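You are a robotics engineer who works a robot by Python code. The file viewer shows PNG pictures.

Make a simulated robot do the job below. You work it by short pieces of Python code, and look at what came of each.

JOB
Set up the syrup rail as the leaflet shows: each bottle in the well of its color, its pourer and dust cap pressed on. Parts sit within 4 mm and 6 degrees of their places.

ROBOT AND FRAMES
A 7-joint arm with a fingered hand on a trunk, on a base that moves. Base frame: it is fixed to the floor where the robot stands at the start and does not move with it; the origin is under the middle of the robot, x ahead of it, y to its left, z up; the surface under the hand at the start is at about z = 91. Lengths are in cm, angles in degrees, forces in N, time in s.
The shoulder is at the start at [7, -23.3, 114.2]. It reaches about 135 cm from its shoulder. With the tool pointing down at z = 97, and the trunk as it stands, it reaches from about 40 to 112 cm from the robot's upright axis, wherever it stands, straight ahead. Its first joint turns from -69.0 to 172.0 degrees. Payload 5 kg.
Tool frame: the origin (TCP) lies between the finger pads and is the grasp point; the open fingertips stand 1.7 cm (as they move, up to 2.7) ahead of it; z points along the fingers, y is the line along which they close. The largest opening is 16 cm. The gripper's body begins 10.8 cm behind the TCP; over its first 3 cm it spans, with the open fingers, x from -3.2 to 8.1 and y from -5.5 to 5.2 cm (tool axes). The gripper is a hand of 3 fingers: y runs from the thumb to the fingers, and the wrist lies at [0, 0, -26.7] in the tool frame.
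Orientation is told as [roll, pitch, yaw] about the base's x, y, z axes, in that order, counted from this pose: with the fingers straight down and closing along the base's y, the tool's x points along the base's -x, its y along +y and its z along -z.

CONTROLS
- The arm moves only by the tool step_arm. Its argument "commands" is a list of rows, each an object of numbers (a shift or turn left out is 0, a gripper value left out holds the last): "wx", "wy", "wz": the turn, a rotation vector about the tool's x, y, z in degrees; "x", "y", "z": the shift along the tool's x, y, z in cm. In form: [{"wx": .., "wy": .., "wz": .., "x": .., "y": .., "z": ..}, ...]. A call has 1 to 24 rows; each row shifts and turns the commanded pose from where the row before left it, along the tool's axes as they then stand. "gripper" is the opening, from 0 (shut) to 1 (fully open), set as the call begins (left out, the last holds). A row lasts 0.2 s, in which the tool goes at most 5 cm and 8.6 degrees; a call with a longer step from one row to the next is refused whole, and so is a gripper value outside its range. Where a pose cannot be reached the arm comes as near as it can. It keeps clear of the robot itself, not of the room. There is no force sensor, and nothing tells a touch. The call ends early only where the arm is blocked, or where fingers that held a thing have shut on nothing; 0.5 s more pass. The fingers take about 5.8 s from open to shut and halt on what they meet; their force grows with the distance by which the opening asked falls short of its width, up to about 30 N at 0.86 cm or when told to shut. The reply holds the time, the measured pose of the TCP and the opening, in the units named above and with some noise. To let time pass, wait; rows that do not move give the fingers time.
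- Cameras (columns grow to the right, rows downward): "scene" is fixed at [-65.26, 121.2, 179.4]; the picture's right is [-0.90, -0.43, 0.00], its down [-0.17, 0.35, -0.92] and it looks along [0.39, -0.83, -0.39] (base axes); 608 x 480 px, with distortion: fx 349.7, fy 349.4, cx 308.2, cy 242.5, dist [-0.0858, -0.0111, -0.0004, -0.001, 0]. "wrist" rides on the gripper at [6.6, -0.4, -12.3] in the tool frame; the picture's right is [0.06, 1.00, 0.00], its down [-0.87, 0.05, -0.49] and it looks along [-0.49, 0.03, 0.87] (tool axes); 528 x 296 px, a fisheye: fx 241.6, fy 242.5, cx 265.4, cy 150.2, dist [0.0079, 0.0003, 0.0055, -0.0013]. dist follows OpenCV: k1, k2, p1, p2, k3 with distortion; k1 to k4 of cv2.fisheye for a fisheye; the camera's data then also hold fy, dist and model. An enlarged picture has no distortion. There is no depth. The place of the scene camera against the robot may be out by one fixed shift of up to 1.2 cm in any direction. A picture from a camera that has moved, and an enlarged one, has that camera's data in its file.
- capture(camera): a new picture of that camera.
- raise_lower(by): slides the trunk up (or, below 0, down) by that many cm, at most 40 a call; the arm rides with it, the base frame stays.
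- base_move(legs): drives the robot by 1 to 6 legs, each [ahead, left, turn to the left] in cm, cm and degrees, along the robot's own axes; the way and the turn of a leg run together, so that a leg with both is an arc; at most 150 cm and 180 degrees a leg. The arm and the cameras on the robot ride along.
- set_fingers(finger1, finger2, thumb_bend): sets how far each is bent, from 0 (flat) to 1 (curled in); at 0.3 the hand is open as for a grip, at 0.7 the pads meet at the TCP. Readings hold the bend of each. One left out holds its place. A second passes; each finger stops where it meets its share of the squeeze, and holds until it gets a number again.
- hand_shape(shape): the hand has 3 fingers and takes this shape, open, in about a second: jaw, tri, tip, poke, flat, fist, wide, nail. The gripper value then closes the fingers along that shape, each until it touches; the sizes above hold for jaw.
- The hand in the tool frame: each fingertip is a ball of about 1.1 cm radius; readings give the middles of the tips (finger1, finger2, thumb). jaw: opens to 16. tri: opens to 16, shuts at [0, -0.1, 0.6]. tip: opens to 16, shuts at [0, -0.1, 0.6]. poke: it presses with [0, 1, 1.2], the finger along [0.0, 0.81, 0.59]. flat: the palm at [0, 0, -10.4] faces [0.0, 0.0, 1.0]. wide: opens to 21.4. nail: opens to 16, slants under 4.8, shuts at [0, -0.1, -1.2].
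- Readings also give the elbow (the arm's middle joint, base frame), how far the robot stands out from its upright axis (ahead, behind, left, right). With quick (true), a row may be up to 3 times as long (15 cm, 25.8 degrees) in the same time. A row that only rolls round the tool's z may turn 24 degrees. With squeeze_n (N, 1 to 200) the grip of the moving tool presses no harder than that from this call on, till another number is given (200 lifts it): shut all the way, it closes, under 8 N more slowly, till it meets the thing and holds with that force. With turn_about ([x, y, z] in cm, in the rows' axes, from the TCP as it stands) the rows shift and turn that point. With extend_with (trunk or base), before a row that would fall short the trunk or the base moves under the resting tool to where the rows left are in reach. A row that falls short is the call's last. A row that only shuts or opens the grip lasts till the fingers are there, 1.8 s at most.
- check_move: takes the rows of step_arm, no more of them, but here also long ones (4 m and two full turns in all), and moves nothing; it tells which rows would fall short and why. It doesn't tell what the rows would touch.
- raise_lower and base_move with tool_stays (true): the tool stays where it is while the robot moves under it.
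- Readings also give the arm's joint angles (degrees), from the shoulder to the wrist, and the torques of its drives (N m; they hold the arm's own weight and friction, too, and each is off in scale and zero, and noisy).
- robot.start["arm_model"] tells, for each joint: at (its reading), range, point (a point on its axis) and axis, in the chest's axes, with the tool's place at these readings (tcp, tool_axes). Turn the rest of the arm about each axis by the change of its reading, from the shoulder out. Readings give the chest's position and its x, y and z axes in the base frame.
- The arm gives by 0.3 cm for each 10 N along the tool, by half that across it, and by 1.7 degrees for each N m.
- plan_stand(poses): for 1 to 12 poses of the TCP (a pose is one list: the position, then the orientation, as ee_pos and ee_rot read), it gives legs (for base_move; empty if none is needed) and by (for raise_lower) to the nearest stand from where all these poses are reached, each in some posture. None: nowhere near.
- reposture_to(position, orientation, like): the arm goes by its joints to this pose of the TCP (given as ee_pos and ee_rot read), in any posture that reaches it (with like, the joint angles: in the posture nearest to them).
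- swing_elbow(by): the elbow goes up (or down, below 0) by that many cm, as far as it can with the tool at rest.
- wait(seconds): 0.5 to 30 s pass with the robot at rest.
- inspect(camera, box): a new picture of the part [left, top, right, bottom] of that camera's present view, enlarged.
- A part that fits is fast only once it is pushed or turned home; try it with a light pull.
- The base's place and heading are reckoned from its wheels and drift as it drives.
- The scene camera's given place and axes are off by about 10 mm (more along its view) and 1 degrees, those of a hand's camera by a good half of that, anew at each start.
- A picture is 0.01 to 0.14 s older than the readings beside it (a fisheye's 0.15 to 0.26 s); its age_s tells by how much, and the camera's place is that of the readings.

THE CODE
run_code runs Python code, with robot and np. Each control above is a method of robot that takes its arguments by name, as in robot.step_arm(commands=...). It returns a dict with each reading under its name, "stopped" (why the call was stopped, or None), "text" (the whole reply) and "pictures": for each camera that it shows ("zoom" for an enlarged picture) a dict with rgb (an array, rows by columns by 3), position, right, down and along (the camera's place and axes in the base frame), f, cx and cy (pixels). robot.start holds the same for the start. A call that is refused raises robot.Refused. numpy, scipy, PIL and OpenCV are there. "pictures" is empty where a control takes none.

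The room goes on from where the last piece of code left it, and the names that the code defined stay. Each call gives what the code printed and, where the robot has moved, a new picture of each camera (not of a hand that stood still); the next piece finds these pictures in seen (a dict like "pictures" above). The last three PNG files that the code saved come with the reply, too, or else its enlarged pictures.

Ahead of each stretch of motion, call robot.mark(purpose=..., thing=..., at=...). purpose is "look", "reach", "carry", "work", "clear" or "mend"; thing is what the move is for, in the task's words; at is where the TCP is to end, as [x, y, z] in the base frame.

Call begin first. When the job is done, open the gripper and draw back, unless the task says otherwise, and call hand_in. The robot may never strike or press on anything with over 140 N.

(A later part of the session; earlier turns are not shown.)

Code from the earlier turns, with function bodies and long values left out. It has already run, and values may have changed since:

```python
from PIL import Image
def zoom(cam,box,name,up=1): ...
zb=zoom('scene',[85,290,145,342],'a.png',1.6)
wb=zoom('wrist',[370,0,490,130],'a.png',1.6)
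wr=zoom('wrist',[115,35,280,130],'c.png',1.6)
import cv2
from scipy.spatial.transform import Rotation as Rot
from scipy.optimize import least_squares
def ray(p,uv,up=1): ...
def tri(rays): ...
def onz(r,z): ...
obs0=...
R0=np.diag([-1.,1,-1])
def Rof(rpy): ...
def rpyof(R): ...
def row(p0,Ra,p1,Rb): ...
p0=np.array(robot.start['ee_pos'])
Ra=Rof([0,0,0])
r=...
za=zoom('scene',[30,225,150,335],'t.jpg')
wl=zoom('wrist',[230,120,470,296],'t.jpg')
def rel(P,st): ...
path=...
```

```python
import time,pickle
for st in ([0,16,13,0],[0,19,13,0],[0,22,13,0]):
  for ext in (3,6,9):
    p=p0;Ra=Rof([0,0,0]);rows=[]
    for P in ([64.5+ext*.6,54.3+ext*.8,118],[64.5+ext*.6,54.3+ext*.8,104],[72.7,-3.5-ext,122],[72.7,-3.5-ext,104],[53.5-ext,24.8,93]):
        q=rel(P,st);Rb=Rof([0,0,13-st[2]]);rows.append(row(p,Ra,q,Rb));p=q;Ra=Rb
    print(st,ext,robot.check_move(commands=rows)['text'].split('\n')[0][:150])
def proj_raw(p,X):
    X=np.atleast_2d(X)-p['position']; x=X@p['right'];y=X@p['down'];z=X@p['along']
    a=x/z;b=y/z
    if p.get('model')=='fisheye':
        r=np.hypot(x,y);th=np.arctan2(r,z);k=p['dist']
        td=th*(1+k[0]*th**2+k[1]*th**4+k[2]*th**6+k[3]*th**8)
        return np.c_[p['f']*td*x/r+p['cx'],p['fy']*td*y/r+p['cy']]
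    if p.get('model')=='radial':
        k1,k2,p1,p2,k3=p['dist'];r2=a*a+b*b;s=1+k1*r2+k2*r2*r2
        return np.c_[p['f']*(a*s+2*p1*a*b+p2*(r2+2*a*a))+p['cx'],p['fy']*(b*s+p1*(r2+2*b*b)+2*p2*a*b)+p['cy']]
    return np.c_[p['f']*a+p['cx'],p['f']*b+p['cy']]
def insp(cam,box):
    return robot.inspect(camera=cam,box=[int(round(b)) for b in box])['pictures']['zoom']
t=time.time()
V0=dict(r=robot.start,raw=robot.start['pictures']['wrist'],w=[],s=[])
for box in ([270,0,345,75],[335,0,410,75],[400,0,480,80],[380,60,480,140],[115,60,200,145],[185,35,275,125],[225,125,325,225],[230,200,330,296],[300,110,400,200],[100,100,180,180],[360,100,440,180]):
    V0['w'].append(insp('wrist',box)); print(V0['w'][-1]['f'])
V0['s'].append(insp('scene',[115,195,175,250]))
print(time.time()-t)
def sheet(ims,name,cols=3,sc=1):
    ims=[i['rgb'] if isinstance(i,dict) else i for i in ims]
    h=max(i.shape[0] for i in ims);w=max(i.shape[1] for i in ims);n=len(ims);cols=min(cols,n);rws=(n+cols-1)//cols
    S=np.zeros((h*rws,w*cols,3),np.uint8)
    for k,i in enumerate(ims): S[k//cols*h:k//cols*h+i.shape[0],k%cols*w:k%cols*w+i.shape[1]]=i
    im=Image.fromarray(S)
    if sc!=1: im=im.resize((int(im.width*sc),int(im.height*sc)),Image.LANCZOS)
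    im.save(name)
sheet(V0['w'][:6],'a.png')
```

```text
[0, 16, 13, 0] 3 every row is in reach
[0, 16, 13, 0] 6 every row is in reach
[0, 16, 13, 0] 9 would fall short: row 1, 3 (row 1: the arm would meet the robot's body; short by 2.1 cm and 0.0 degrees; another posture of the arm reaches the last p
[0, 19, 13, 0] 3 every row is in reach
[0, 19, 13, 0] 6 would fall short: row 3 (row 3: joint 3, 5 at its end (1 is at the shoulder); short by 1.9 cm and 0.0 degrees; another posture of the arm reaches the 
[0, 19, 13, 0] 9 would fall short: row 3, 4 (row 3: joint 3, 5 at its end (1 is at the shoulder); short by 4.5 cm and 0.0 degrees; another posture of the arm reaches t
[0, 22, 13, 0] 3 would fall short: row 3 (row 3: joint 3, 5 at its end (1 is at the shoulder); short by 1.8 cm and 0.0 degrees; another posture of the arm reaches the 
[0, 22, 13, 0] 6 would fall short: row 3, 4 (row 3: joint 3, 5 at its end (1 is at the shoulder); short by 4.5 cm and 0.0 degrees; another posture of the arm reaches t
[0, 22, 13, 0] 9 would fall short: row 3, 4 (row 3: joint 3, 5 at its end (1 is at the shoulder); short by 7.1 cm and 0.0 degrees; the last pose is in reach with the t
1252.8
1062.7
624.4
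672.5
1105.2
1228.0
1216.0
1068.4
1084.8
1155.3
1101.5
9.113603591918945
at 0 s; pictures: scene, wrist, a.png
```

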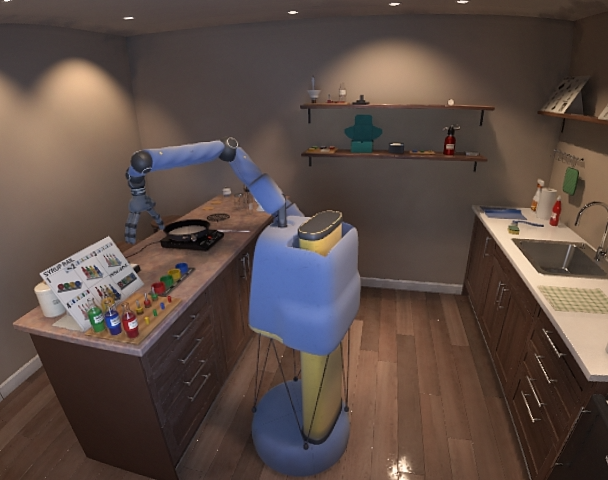

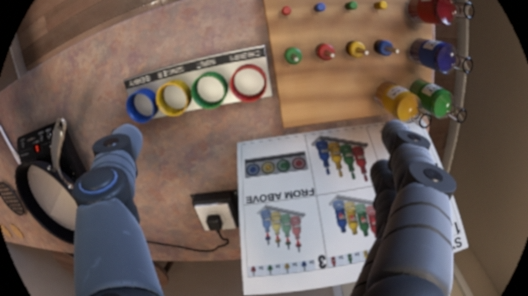

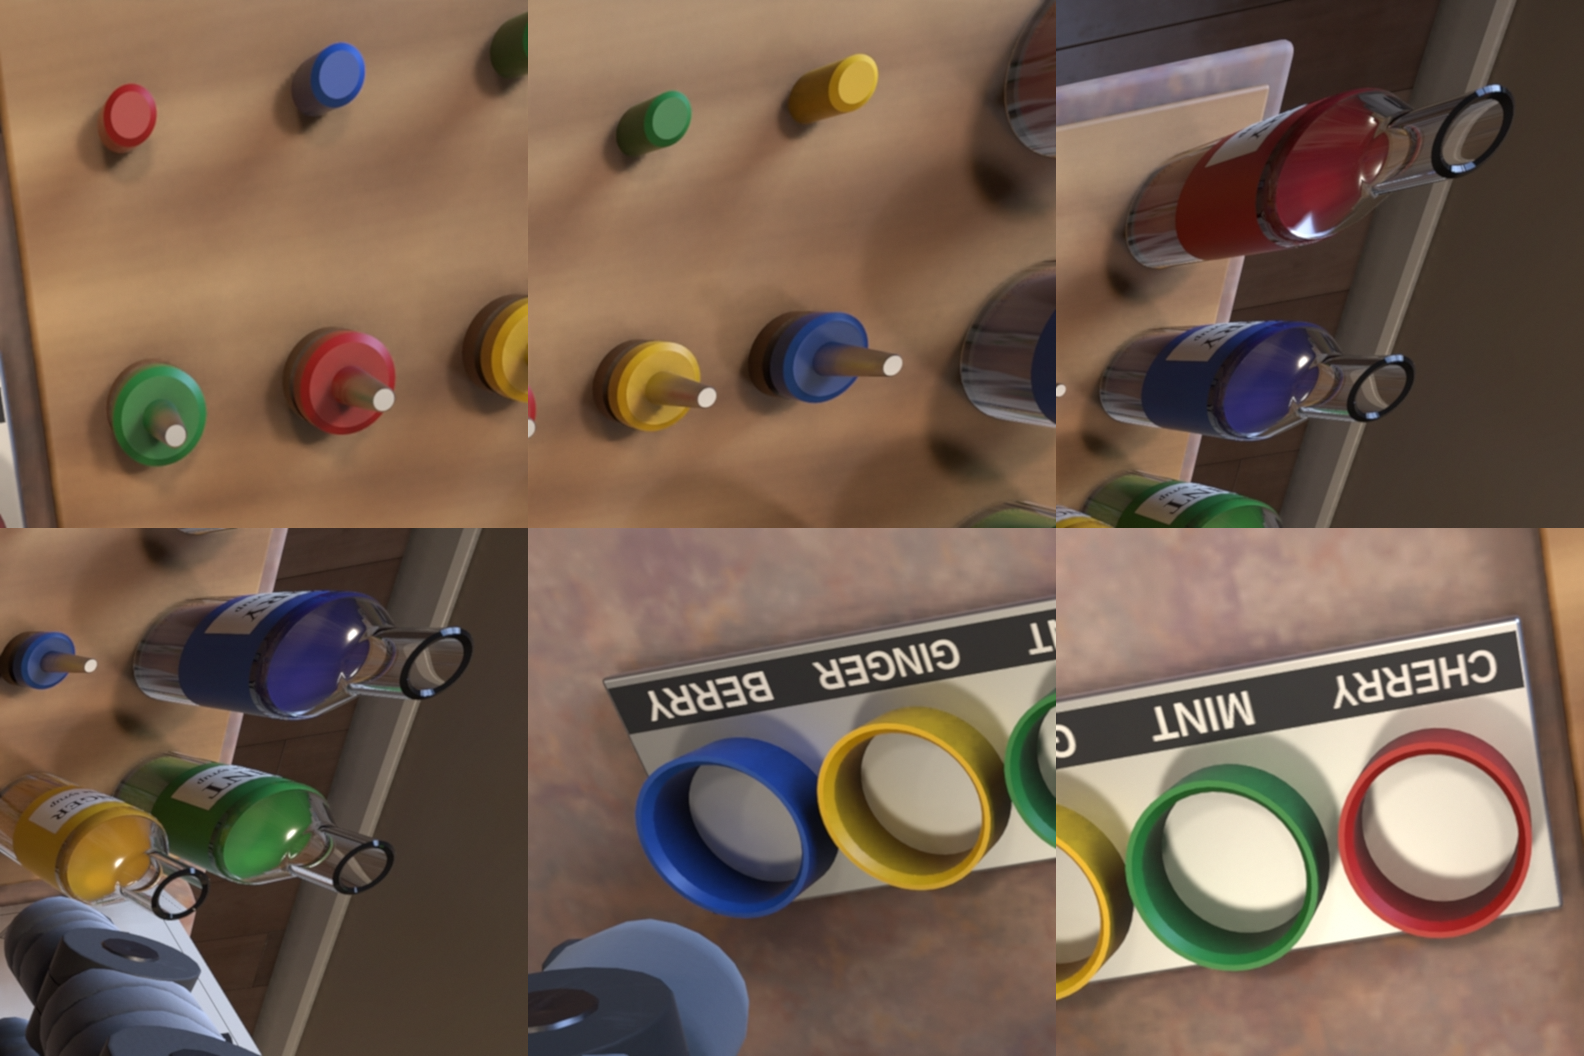

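```python
robot.mark(purpose='reach',thing='blue bottle',at=[56.8,52.6,124.2])
r=robot.base_move(legs=[[1.5,16,13]])
print(r['text']); print(r['pictures'].keys())
last=r
p=robot.capture(camera='wrist')['pictures']['wrist'];print({a:b for a,b in p.items() if a!='rgb'})
p=robot.capture(camera='scene')['pictures']['scene'];print({a:b for a,b in p.items() if a!='rgb'})
```

```text
time: 1.8
ee_pos: [56.62, 52.73, 124.24]
ee_rot: [0.1, 0.1, 12.9]
grip_width: 16.0
shape: jaw
bend: [0.3, 0.3, 0.3]
fingertips: [[1.46, 8.96, 0.65], [-1.49, 9.05, 0.61], [0.02, -9.18, 0.49]]
joint angles: [140.6, -3.2, -103.6, 81.0, -83.7, 52.3, 80.8]
joint torques: [42.51, 16.97, 10.58, -16.45, -0.36, 0.78, -0.11]
elbow: [45.51, 10.0, 156.71]
trunk travel left (down, up): [-53.2, 40.8]
robot x, y, heading: [-0.34, 15.96, 12.7]
stands out: [69.6, 28.0, 33.2, 30.6]
chest position: [0.21, 16.3, 114.2]
chest axes: [[0.9749, 0.2227, -0.004], [-0.2227, 0.9749, 0.0], [0.0039, 0.0009, 1.0]]
dict_keys([])
{'position': array([ 50.49,  50.8 , 136.5 ]), 'right': array([-0.28,  0.96,  0.  ]), 'down': array([0.84, 0.25, 0.49]), 'along': array([ 0.47,  0.14, -0.87]), 'f': 241.6, 'cx': 265.4, 'cy': 150.2, 'fy': 242.5, 'dist': array([ 0.01,  0.  ,  0.01, -0.  ]), 'model': 'fisheye', 'age_s': 0.223}
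{'position': array([-65.26, 121.2 , 179.4 ]), 'right': array([-0.9 , -0.43,  0.  ]), 'down': array([-0.17,  0.35, -0.92]), 'along': array([ 0.39, -0.83, -0.39]), 'f': 349.7, 'cx': 308.2, 'cy': 242.5, 'fy': 349.4, 'dist': array([-0.09, -0.01, -0.  , -0.  ,  0.  ]), 'model': 'radial', 'age_s': 0.072}
at 2 s; pictures: scene, wrist
```

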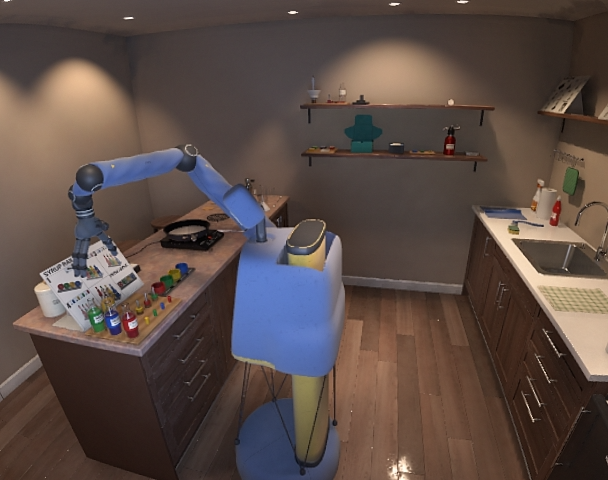

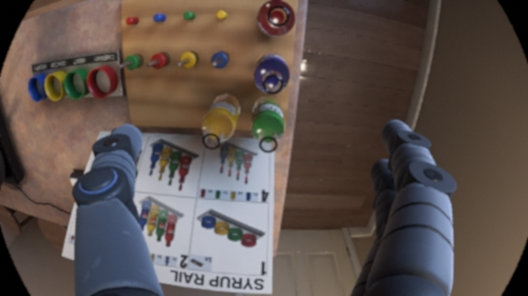

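```python
V1=dict(r=last,raw=robot.capture(camera='wrist')['pictures']['wrist'],w=[],s=[])
for box in ([110,0,185,78],[170,0,245,78],[235,0,310,98],[195,90,290,160],[20,50,85,110],[60,45,130,110],[100,120,200,220],[180,130,280,230],[180,200,280,296]):
    V1['w'].append(insp('wrist',box))
V1['s'].append(insp('scene',[62,215,122,280]))
sheet(V1['w'][:6],'a.png')
sheet([V0['s'][0],V1['s'][0]],'b.png',sc=1.5)
sheet(V0['w'][-2:],'c.png',sc=1.5)
print(V1['raw']['position'],V1['w'][0]['position'], seen['wrist']['position'])
```

```text
[ 50.49  50.8  136.5 ] [ 50.49  50.8  136.5 ] [ 50.49  50.8  136.5 ]
at 2 s; pictures: a.png, b.png, c.png
```

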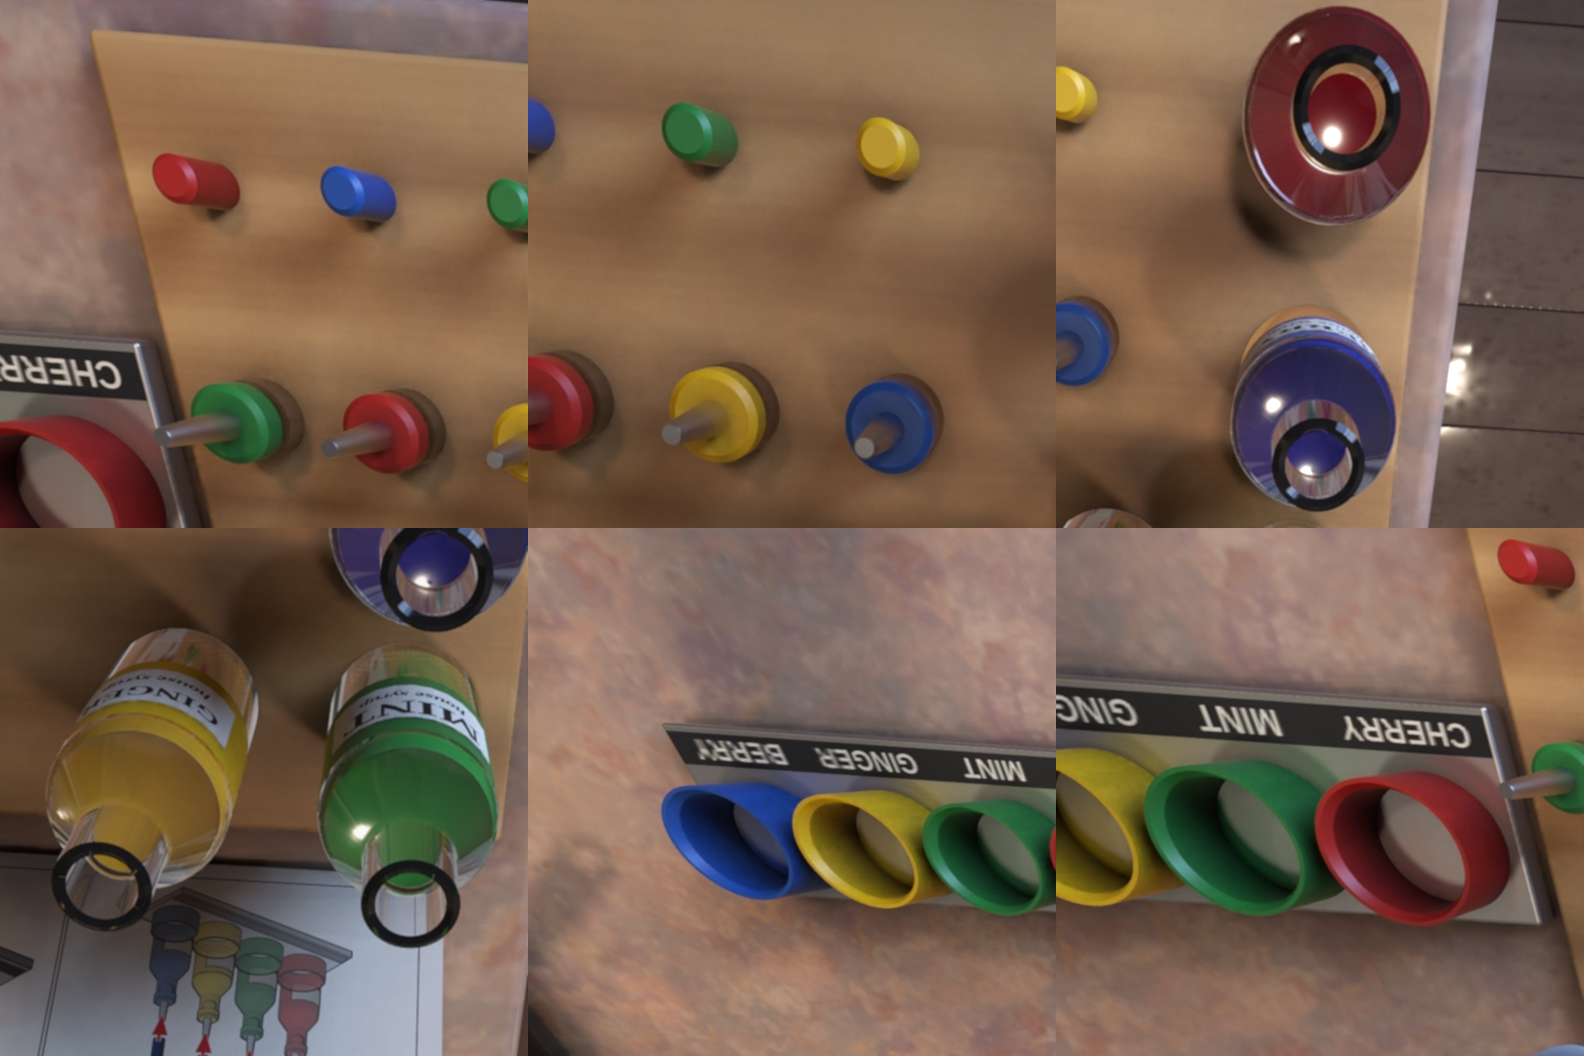

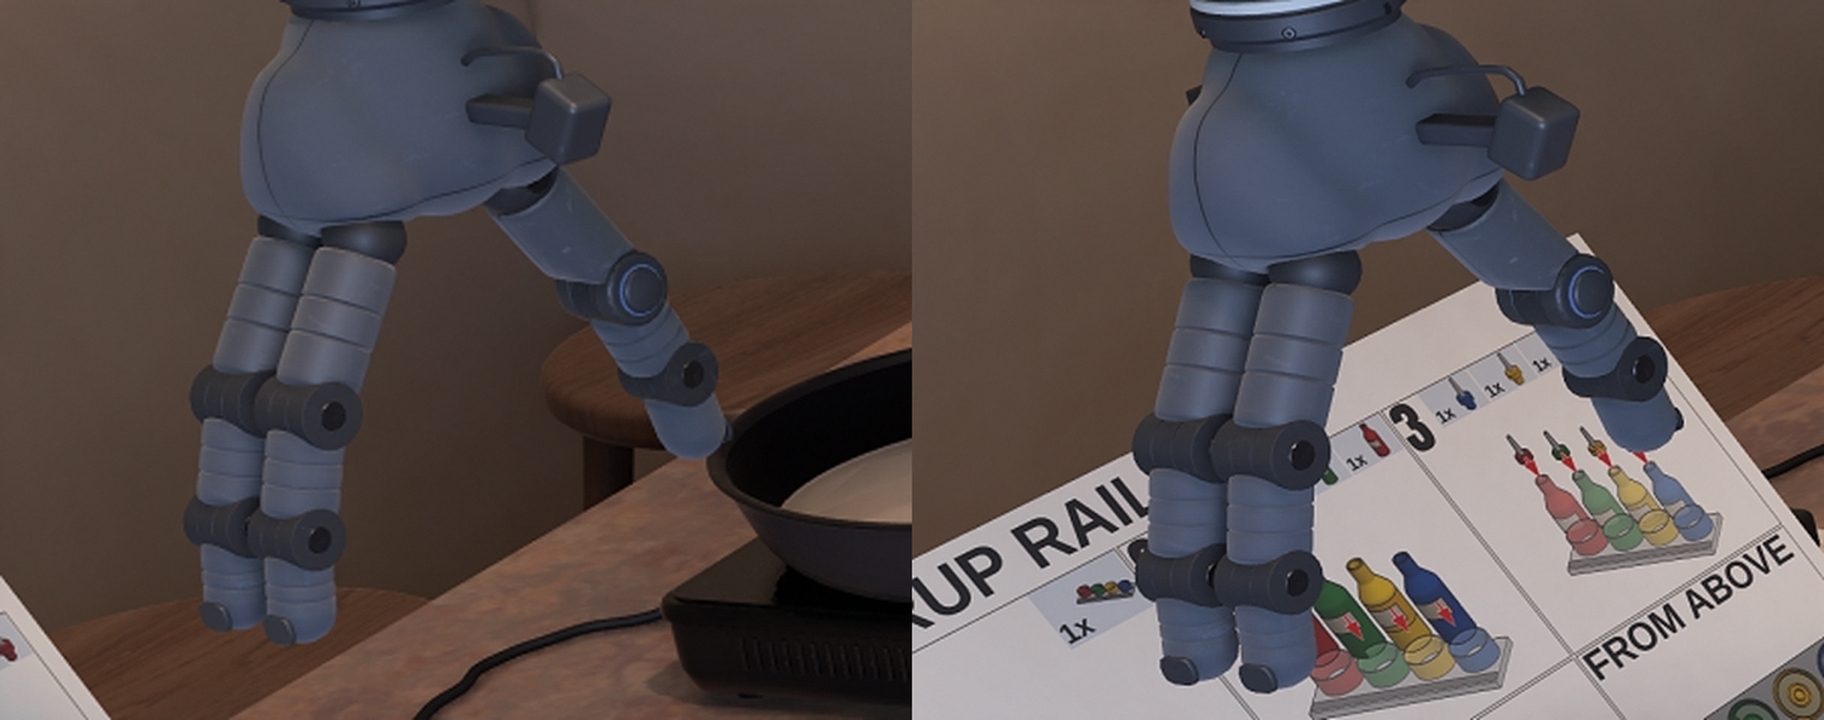

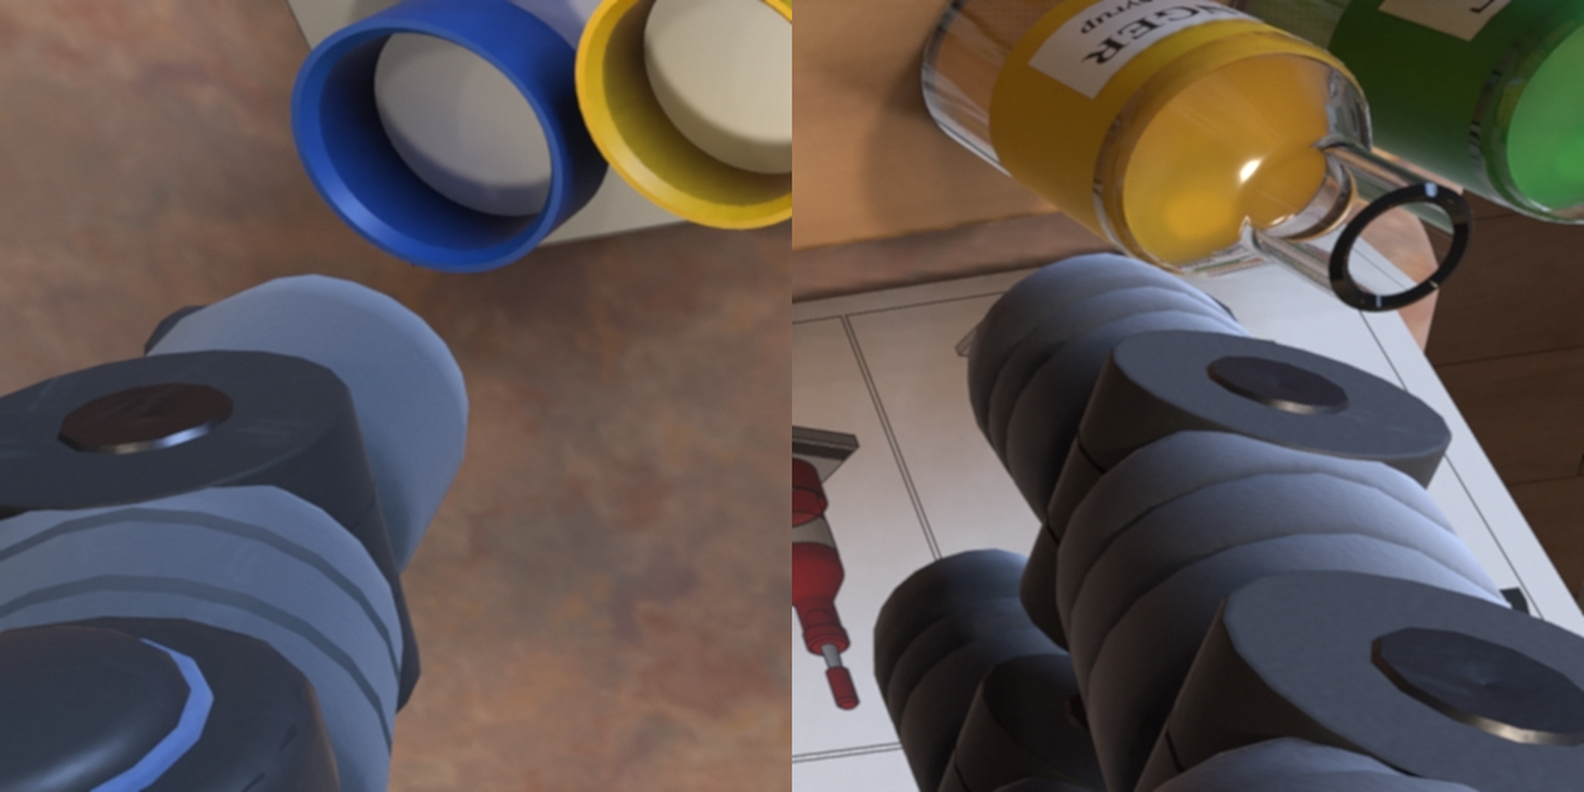

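```python
def sh(ims,u,v,cols=3,sc=1):
    h=max(i['rgb'].shape[0] for i in ims);w=max(i['rgb'].shape[1] for i in ims);cols=min(cols,len(ims))
    u=(u+.5)/sc-.5;v=(v+.5)/sc-.5
    k=int(v//h)*cols+int(u//w); return ims[k],(u%w,v%h)
def nrm(p,uv):
    d=np.array([(uv[0]-p['cx'])/p['f'],(uv[1]-p['cy'])/p['f'],1.]);return d/np.linalg.norm(d)
def camR(p):
    M=np.c_[p['right'],p['down'],p['along']];U,_,Vt=np.linalg.svd(M);return U@Vt
def up(uv,s): return ((uv[0]+.5)/s-.5,(uv[1]+.5)/s-.5)
CT=np.array([6.6,-0.4,-12.3])
RCT=Rot.from_matrix([Rof(V['r']['ee_rot']).T@camR(V['raw']) for V in (V0,V1)]).mean().as_matrix()
print(np.round(RCT,4).tolist())
V0['o']={k:nrm(*sh(V0['w'][:6],*uv)) for k,uv in dict(cR=(130,118),cB=(338,75),cG=(668,118),cY=(854,82),pG=(175,435),pR=(383.5,399.5),pY=(707,397),pB=(892.5,365),bR=(1472,131),bB=(437,663),bG=(363,867),bY=(180,893),wB=(727,835),wY=(906,806),wG=(1223,874),wR=(1435,838)).items()}
V1['o']={k:nrm(*sh(V1['w'][:6],*uv)) for k,uv in dict(cR=(172,178),cB=(340,191),cG=(685,132),cY=(881,146),pG=(162,437),pR=(329.5,447),pY=(672,434),pB=(864,446),bR=(1347.5,108),bB=(1318,464),bG=(410.5,903),bY=(102,886),wB=(727,842),wY=(856,851),wG=(1225,840),wR=(1394,852)).items()}
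SO={k:nrm(o[0][0],up(o[0][1],1.6)) for k,o in obs0.items() if k[0]!='r'}
ss=[V0['s'][0],V1['s'][0]]
V0['st']=[(np.array(t),nrm(*sh(ss,*uv,sc=1.5))) for t,uv in (([1.5,9,.64],(301,610)),([-1.5,9,.64],(234,598)),([0,-9.18,.49],(695,427)))]
V1['st']=[(np.array(t),nrm(*sh(ss,*uv,sc=1.5))) for t,uv in (([1.5,9,.64],(1276,656)),([-1.5,9,.64],(1199,649)),([0,-9.18,.49],(1640,417)))]
ww=V0['w'][-2:]
SIL=[(np.array([0,-9.18,.49]),1.15,nrm(*sh(ww,*uv,sc=1.5))) for uv in ((200,308),(315,274),(415,314),(467,405))]
SIL+=[(np.array([1.5,9,.64]),1.1,nrm(*sh(ww,*uv,sc=1.5))) for uv in ((978,325),(1060,256),(1200,287))]
SIL+=[(np.array([-1.5,9,.64]),1.1,nrm(*sh(ww,*uv,sc=1.5))) for uv in ((878,620),(950,553))]
VIEWS=[V0,V1]
def toolpose(V):
    Rc=camR(V['raw']);Rt=Rot.from_matrix([Rc@RCT.T,Rof(V['r']['ee_rot'])]).mean().as_matrix()
    return (np.array(V['r']['ee_pos'])+V['raw']['position']-Rt@CT)/2,Rt
rv=lambda w:Rot.from_rotvec(np.radians(w)).as_matrix()
Sp=robot.start['pictures']['scene'];
PT={k:tri([ray(p,uv,1.6) for p,uv in o])[0] for k,o in obs0.items()};PT['pB']=np.array([57.3,43.5,98.4])
CAL={}
def BA(show=True):
    names=sorted({k for V in VIEWS for k in V['o']});cls=sorted({k[0] for k in names})
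    TP=[toolpose(V) for V in VIEWS];nv=len(VIEWS)
    x0=np.r_[np.zeros(15+6*nv),np.concatenate([PT[k][:2] for k in names]),[np.mean([PT[k][2] for k in names if k[0]==c]) for c in cls]]
    def unpack(x):
        o=15+6*nv;P={k:np.r_[x[o+2*i:o+2*i+2],x[o+2*len(names)+cls.index(k[0])]] for i,k in enumerate(names)}
        T=[]
        for i,(p,R) in enumerate(TP):
            d=x[15+6*i:21+6*i];p=p+d[:3];R=rv(d[3:])@R
            if i==0: Rz=rv([0,0,x[14]]);p=Rz@p+np.r_[x[12:14],0];R=Rz@R
            T.append((p,R))
        return CT+x[:3],rv(x[3:6])@RCT,Sp['position']+x[6:9],rv(x[9:12])@camR(Sp),T,P
    def res(x,lab=False):
        ct,Rct,sp,Rs,T,P=unpack(x);out=[x[:3]/.5,x[3:6]/.6,x[6:9]/1.5,x[9:12]/1.,x[12:14]/.3,[x[14]/.3]];L=['prior']*6
        def ang(Rc,c,X,d): 
            q=Rc.T@(X-c);return np.cross(q/np.linalg.norm(q),d)
        for i,V in enumerate(VIEWS):
            d=x[15+6*i:21+6*i];out+=[d[:3]/.06,d[3:]/.06];L+=[f'{i}pos',f'{i}rot']
            p,R=T[i];c=p+R@ct;Rc=R@Rct
            for k,dd in V['o'].items(): out.append(ang(Rc,c,P[k],dd)/(.004 if k[0]=='w' and not V.get('fit') else .001));L.append(f'{i}{k}')
            for t,dd in V.get('st',[]): out.append(ang(Rs,sp,p+R@t,dd)/.0006);L.append(f'{i}tip')
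        for k,dd in SO.items():
            if k in P: out.append(ang(Rs,sp,P[k],dd)/.0003);L.append('s'+k)
        for t,rad,dd in SIL: out.append([(np.linalg.norm(np.cross(t-ct,Rct@dd))-rad)/.1]);L.append('sil')
        if lab: return [(l,round(float(np.linalg.norm(o)),1)) for l,o in zip(L,out)]
        return np.concatenate(out)
    s=least_squares(res,x0,loss='soft_l1',f_scale=2)
    ct,Rct,sp,Rs,T,P=unpack(s.x);sd=np.sqrt(np.diag(np.linalg.inv(s.jac.T@s.jac)))
    CAL.update(ct=ct,Rct=Rct,sp=sp,Rs=Rs);PT.update(P)
    for V,t in zip(VIEWS,T): V['T']=t
    if show:
        print('cal',s.x[:15]);print('sd ',sd[:15]);o=15+6*nv
        for i,k in enumerate(names): print(k,P[k],sd[o+2*i:o+2*i+2],round(sd[o+2*len(names)+cls.index(k[0])],2))
        print([a for a in res(s.x,True) if a[1]>1.8],'cost',round(s.cost,1))
BA()
```

```text
[[0.0617, -0.869, -0.4909], [0.9981, 0.0546, 0.0289], [0.0016, -0.4918, 0.8707]]
cal [ 0.58  0.19 -0.36 -0.05  0.59 -0.29  0.63  0.9  -0.82  0.46 -0.98 -0.08 -0.02  0.33 -0.12]
sd  [0.08 0.08 0.07 0.12 0.2  0.22 0.78 0.52 0.47 0.14 0.17 0.24 0.15 0.18 0.11]
bB [ 56.11  53.84 107.31] [0.1  0.08] 0.12
bG [ 64.35  55.74 107.31] [0.12 0.09] 0.12
bR [ 47.88  51.94 107.31] [0.1  0.09] 0.12
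bY [ 66.14  48.   107.31] [0.13 0.1 ] 0.12
cB [52.07 31.85 95.14] [0.15 0.14] 0.17
cG [50.75 37.46 95.14] [0.14 0.12] 0.17
cR [53.39 26.22 95.14] [0.16 0.16] 0.17
cY [49.44 43.1  95.14] [0.13 0.11] 0.17
pB [57.18 44.89 99.31] [0.12 0.1 ] 0.15
pG [61.11 28.02 99.31] [0.16 0.15] 0.15
pR [59.79 33.65 99.31] [0.14 0.13] 0.15
pY [58.49 39.28 99.31] [0.13 0.11] 0.15
wB [71.39 -0.6  95.45] [0.29 0.29] 0.21
wG [68.15 13.6  95.45] [0.25 0.23] 0.21
wR [66.47 20.74 95.45] [0.23 0.2 ] 0.21
wY [69.77  6.52 95.45] [0.27 0.26] 0.21
[] cost 13.3
at 2 s; pictures: none, as the robot has not moved
```

```python
def cam_of(p,V=None):
    if V is None: return CAL['sp'],CAL['Rs']
    t,R=V['T'] if 'T' in V else toolpose(V)
    return t+R@CAL['ct'],R@CAL['Rct']
def proj(p,X,V=None):
    c,R=cam_of(p,V);q=dict(p);q.update(position=c,right=R[:,0],down=R[:,1],along=R[:,2]);return proj_raw(q,X)
def cray(p,uv,V=None):
    c,R=cam_of(p,V);return c,R@nrm(p,uv)
def side(p,X,z0,z1,hw,ppc=60,V=None,grid=True):
    # picture on the upright plane through X that faces the camera
    c,R=cam_of(p,V);d=np.array(X)-c;d[2]=0;d/=np.linalg.norm(d);e=np.array([d[1],-d[0],0])
    s=np.arange(-hw,hw,1/ppc);z=np.arange(z1,z0,-1/ppc);S,Z=np.meshgrid(s,z)
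    W=np.c_[X[0]+S.ravel()*e[0],X[1]+S.ravel()*e[1],Z.ravel()]
    uv=proj(p,W,V).astype(np.float32).reshape(*S.shape,2)
    im=cv2.remap(p['rgb'],uv[...,0],uv[...,1],cv2.INTER_CUBIC)
    if grid:
        o=im.copy()
        for zz in np.arange(np.ceil(z0),z1):
            y=int(round((z1-zz)*ppc));cv2.line(o,(0,y),(im.shape[1],y),(0,255,255),1);cv2.putText(im,str(int(zz)),(0,y-2),0,.45,(255,255,255),1);cv2.putText(o,str(int(zz)),(0,y-2),0,.45,(255,255,255),1)
        for sv in np.arange(np.ceil(-hw),hw):
            x=int(round((sv+hw)*ppc));cv2.line(o,(x,0),(x,im.shape[0]),(255,0,255) if sv==0 else (0,255,255),1)
        im=cv2.addWeighted(im,.55,o,.45,0)
    return im
def szoom(X,h=22):
    u,v=proj(Sp,X)[0];return insp('scene',[u-h*1.25,v-h,u+h*1.25,v+h])
zb2=szoom(PT['bR']-[0,0,7],25); zp2=szoom(PT['pR']-[0,0,3],14);zc2=szoom(PT['cG']-[0,0,1],14);zw2=szoom(PT['wR'],14)
print(zb2['f'],zp2['f'])
sheet([side(zb2,PT['bR'],89.5,109,4,50),side(zb,PT['bB'],89.5,109,4,50)],'a.png')
sheet([side(zp2,PT['pR'],90.5,100,2.5,90),side(zc2,PT['cG'],90.5,100,2,90),side(zw2,PT['wR'],89,98,4,80)],'b.png')
for k in ('bR','pR','cG','wR'):
    d=PT[k]-CAL['sp'];print(k,'tan el',-d[2]/np.hypot(*d[:2]))
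```

```text
3091.4 3865.8
bR tan el 0.537522347566304
pR tan el 0.5192551968647939
cG tan el 0.5830794770644663
wR tan el 0.5016170976527982
at 2 s; pictures: a.png, b.png
```

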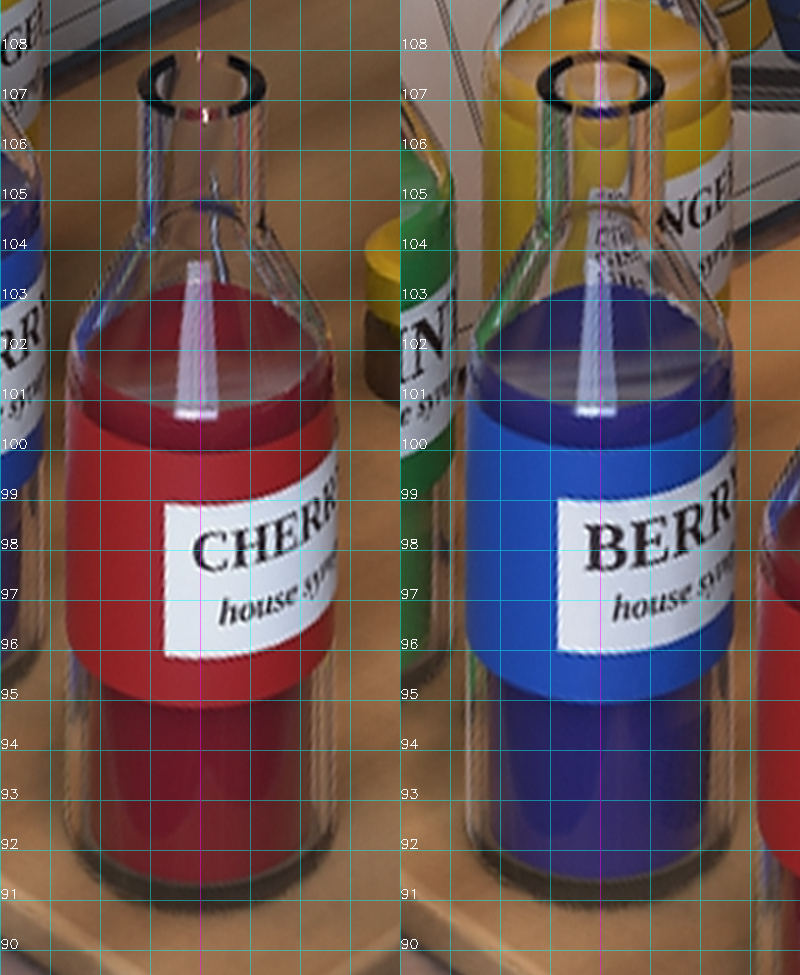

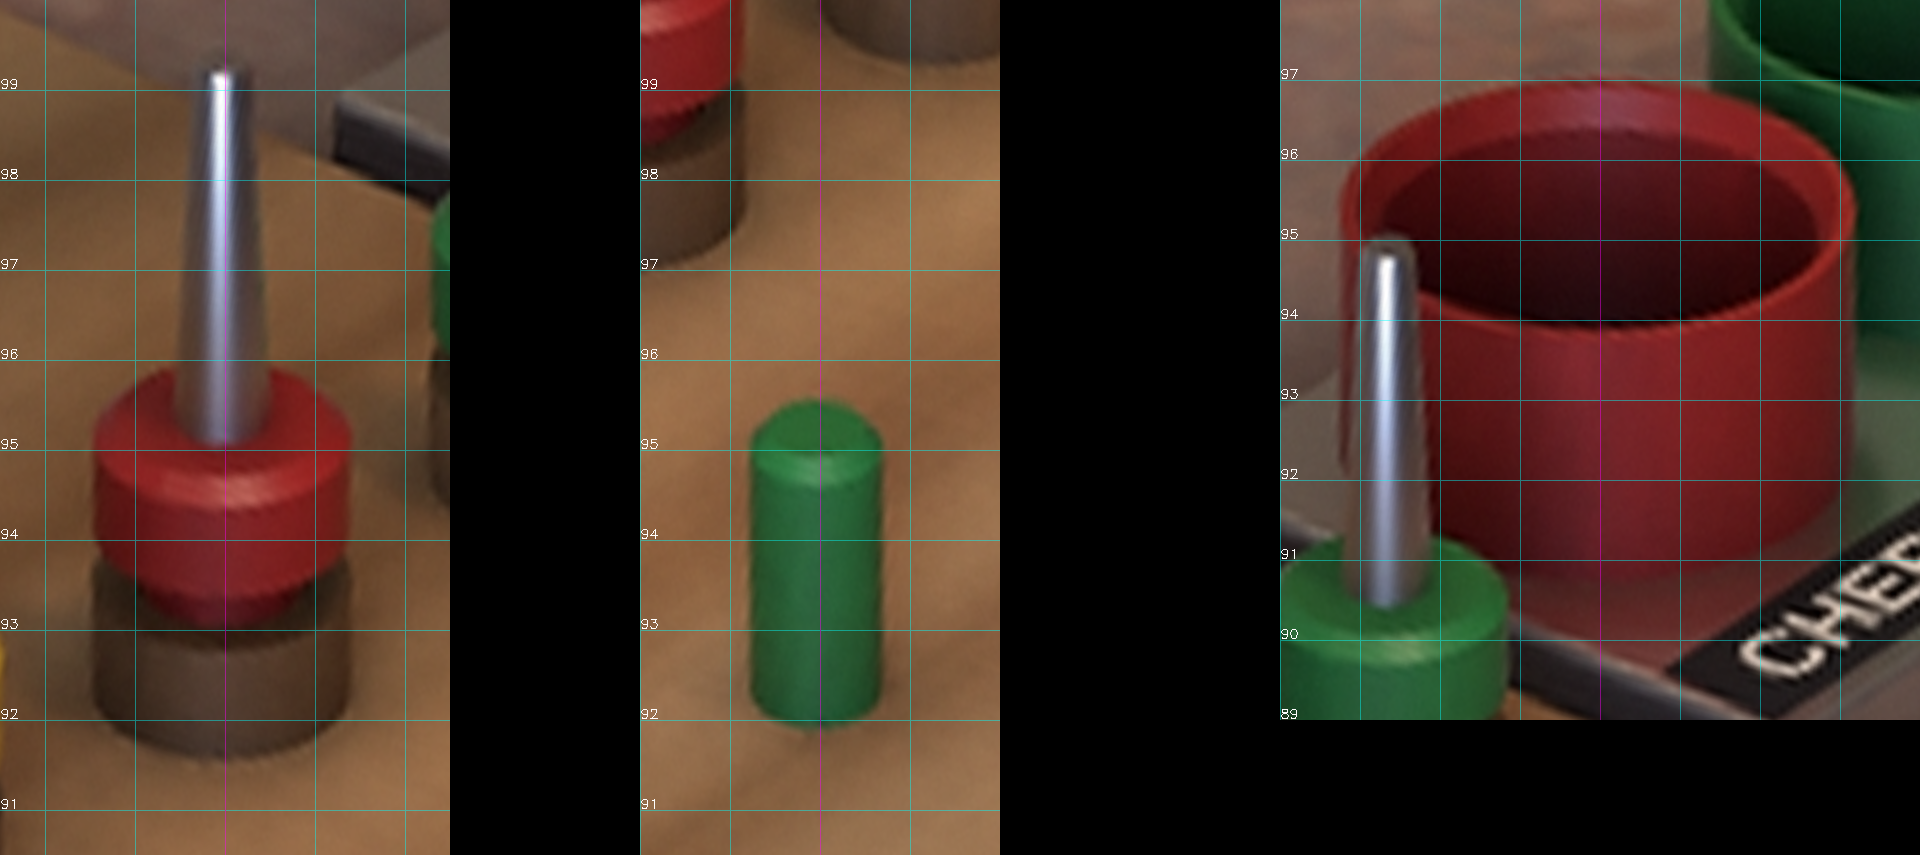

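```python
CMD=[V1['T'][0].copy(),V1['T'][1].copy()]
print(CMD[0],rpyof(CMD[1]))
LOG=[]
def curve(W,rad):
    W=[np.array(w,float) for w in W];pts=[W[0]]
    for i in range(1,len(W)-1):
        a,b,c=W[i-1],W[i],W[i+1];rr=rad[i-1] if hasattr(rad,'__len__') else rad
        ra,rc=rr if hasattr(rr,'__len__') else (rr,rr)
        la=np.linalg.norm(a-b);lc=np.linalg.norm(c-b)
        A=b+(a-b)*min(ra/la,1 if i==1 else .5);C=b+(c-b)*min(rc/lc,1 if i==len(W)-2 else .5)
        for t in np.linspace(0,1,20): pts.append((1-t)**2*A+2*t*(1-t)*b+t*t*C)
    pts.append(W[-1]);return np.array(pts)
def plan(W,rpy=None,n=None,v=3.5,rad=3,ramp=3):
    W=np.atleast_2d(np.array(W,float));pts=curve([CMD[0]]+list(W),rad)
    s=np.r_[0,np.cumsum(np.linalg.norm(np.diff(pts,axis=0),axis=1))];L=s[-1]
    Rb=CMD[1] if rpy is None else (Rof(rpy) if np.ndim(rpy)==1 else rpy)
    w=Rot.from_matrix(Rb@CMD[1].T).as_rotvec(degrees=True)
    def prof(n): 
        k=np.arange(n);q=np.minimum(1,np.minimum(k+.7,n-k-.3)/ramp);return q/q.sum()
    if n is None:
        n=1
        while n<24 and (prof(n).max()*L>v or prof(n).max()*np.linalg.norm(w)>7): n+=1
    f=np.cumsum(prof(n));P=np.c_[[np.interp(f*L,s,pts[:,j]) for j in range(3)]].T
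    return [(p,rv(w*t)@CMD[1]) for p,t in zip(P,f)]
def run(poses,quiet=False,**kw):
    global last
    rows=[];p,R=CMD
    for q,Q in poses: rows.append(row(p,R,q,Q));p,R=q,Q
    r=robot.step_arm(commands=rows,**kw);last=r;CMD[0]=np.array(p,float);CMD[1]=R
    LOG.append((CMD[0].copy(),R.copy(),{k:v for k,v in r.items() if k!='pictures'}))
    print('t',r['time'],'n',len(rows),'cmd',CMD[0],'err',np.array(r['ee_pos'])-CMD[0],'rot',r['ee_rot'],'w',r['grip_width'],'STOP' if r['stopped'] else '',r['stopped'] or '')
    if not quiet: print('   tips',r['fingertips'],'\n   q',r['joint angles'],'\n   tq',r['joint torques'],'trunk',r['trunk travel left (down, up)'])
    if r['stopped']: print(r['text']);raise RuntimeError('stopped')
    return r
def go(W,rpy=None,n=None,v=3.5,rad=3,ramp=3,quiet=False,**kw): return run(plan(W,rpy,n,v,rad,ramp),quiet,**kw)
YAW=13.0;RY=Rof([0,0,YAW])
def tcp_for(X,off,z,R=None):
    R=RY if R is None else R
    q=np.array(X,float)-R@np.array([off[0],off[1],0]);q[2]=z;return q
g=tcp_for(PT['bB'],(0,.2),106.5)
robot.mark(purpose='reach',thing='blue bottle',at=g.tolist())
r=go([g+[0,0,4.5]],[0,0,YAW],n=16,gripper=0.33)
print(r['text'],r['pictures'].keys())
```

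```text
[ 56.71  52.69 124.19] [ 0.07  0.13 12.91]
t 6.1 n 16 cmd [ 56.15  53.64 111.  ] err [-0.11  0.06  0.26] rot [0.1, 0.1, 12.8] w 5.23  
   tips [[1.53, 3.61, 0.81], [-1.39, 3.61, 0.66], [-0.03, -3.91, 0.49]] 
   q [136.5, -2.6, -108.3, 92.6, -66.5, 45.3, 97.2] 
   tq [44.0, 14.13, 13.24, -15.18, -0.08, 0.78, 0.05] trunk [-53.2, 40.8]
time: 6.1
ee_pos: [56.04, 53.7, 111.26]
ee_rot: [0.1, 0.1, 12.8]
grip_width: 5.23
shape: jaw
bend: [0.57, 0.57, 0.56]
fingertips: [[1.53, 3.61, 0.81], [-1.39, 3.61, 0.66], [-0.03, -3.91, 0.49]]
joint angles: [136.5, -2.6, -108.3, 92.6, -66.5, 45.3, 97.2]
joint torques: [44.0, 14.13, 13.24, -15.18, -0.08, 0.78, 0.05]
elbow: [48.74, 9.52, 153.94]
joints allow a turn about the tool's z of: [80.0, -210.0]
trunk travel left (down, up): [-53.2, 40.8]
robot x, y, heading: [-0.33, 15.91, 12.6]
stands out: [69.0, 28.0, 32.0, 30.6]
chest position: [0.15, 16.28, 114.14]
chest axes: [[0.975, 0.222, -0.004], [-0.222, 0.975, 0.0007], [0.0041, 0.0002, 1.0]] dict_keys([])
at 6 s; pictures: scene, wrist
```

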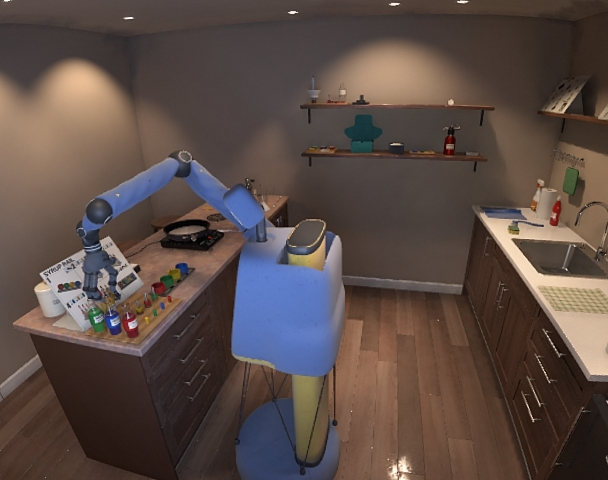

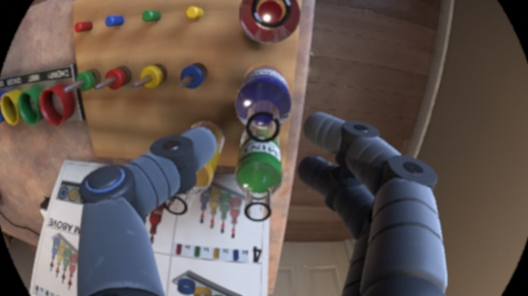

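```python
def view():
    V=dict(r=last,raw=robot.capture(camera='wrist')['pictures']['wrist'],o={},cmd=(CMD[0].copy(),CMD[1].copy()));return V
def wzoom(V,X,h=40):
    uv=proj(V['raw'],X,V);lo=uv.min(0)-h;hi=uv.max(0)+h
    return insp('wrist',[max(0,lo[0]),max(0,lo[1]),min(528,hi[0]),min(296,hi[1])])
def circ(X,r,ax=(0,0,1),n=60):
    ax=np.array(ax,float);ax/=np.linalg.norm(ax);a=np.cross(ax,[0,1,.01]);a/=np.linalg.norm(a);b=np.cross(ax,a)
    t=np.linspace(0,2*np.pi,n,endpoint=False);return np.array(X)+r*(np.outer(np.cos(t),a)+np.outer(np.sin(t),b))
def dots(im,uv,col=(0,255,255),rad=1):
    for u,v in uv:
        if -50<u<3000 and -50<v<3000: cv2.circle(im,(int(round(u*16)),int(round(v*16))),int(rad*16),col,-1,cv2.LINE_AA,4)
RAD=dict(b=1.27,c=.52,p=.3,w=3.22,m=1.27,s=.3,k=.52)
def over(p,V=None,tips=True,extra=(),Vh=None):
    im=p['rgb'].copy();c,Rc=cam_of(p,V)
    for k,X in PT.items():
        if k[0] in RAD and (X-c)@Rc[:,2]>0: dots(im,proj(p,circ(X,RAD[k[0]],n=24 if k[0] in 'bwm' else 10),V))
    Vh=Vh or V
    if tips and Vh is not None:
        t,R=Vh['T'] if 'T' in Vh else toolpose(Vh)
        for f in Vh['r']['fingertips']:
            X=t+R@f;dots(im,proj(p,circ(X,1.1,X-c,24),V),(255,255,0))
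    for E in extra: dots(im,proj(p,E,V),(255,0,255))
    return im
V2=view();print(toolpose(V2)[0])
V2['w']=[wzoom(V2,[PT['cR'],PT['cG'],PT['pG'],PT['pR']],14),wzoom(V2,[PT['cG'],PT['cY'],PT['pY'],PT['pB']],14),wzoom(V2,[PT['bB'],PT['bG']],22),insp('wrist',[150,95,360,215]),wzoom(V2,[PT['bY']],35),wzoom(V2,[PT['wR'],PT['wG']],25)]
sheet([over(p,V2) for p in V2['w']],'a.png')
V2['s']=[szoom(CMD[0],20)]
sheet([over(V2['s'][0],None,Vh=V2)],'b.png',sc=1.6)
```

```text
[ 56.03  53.59 111.16]
at 6 s; pictures: a.png, b.png
```

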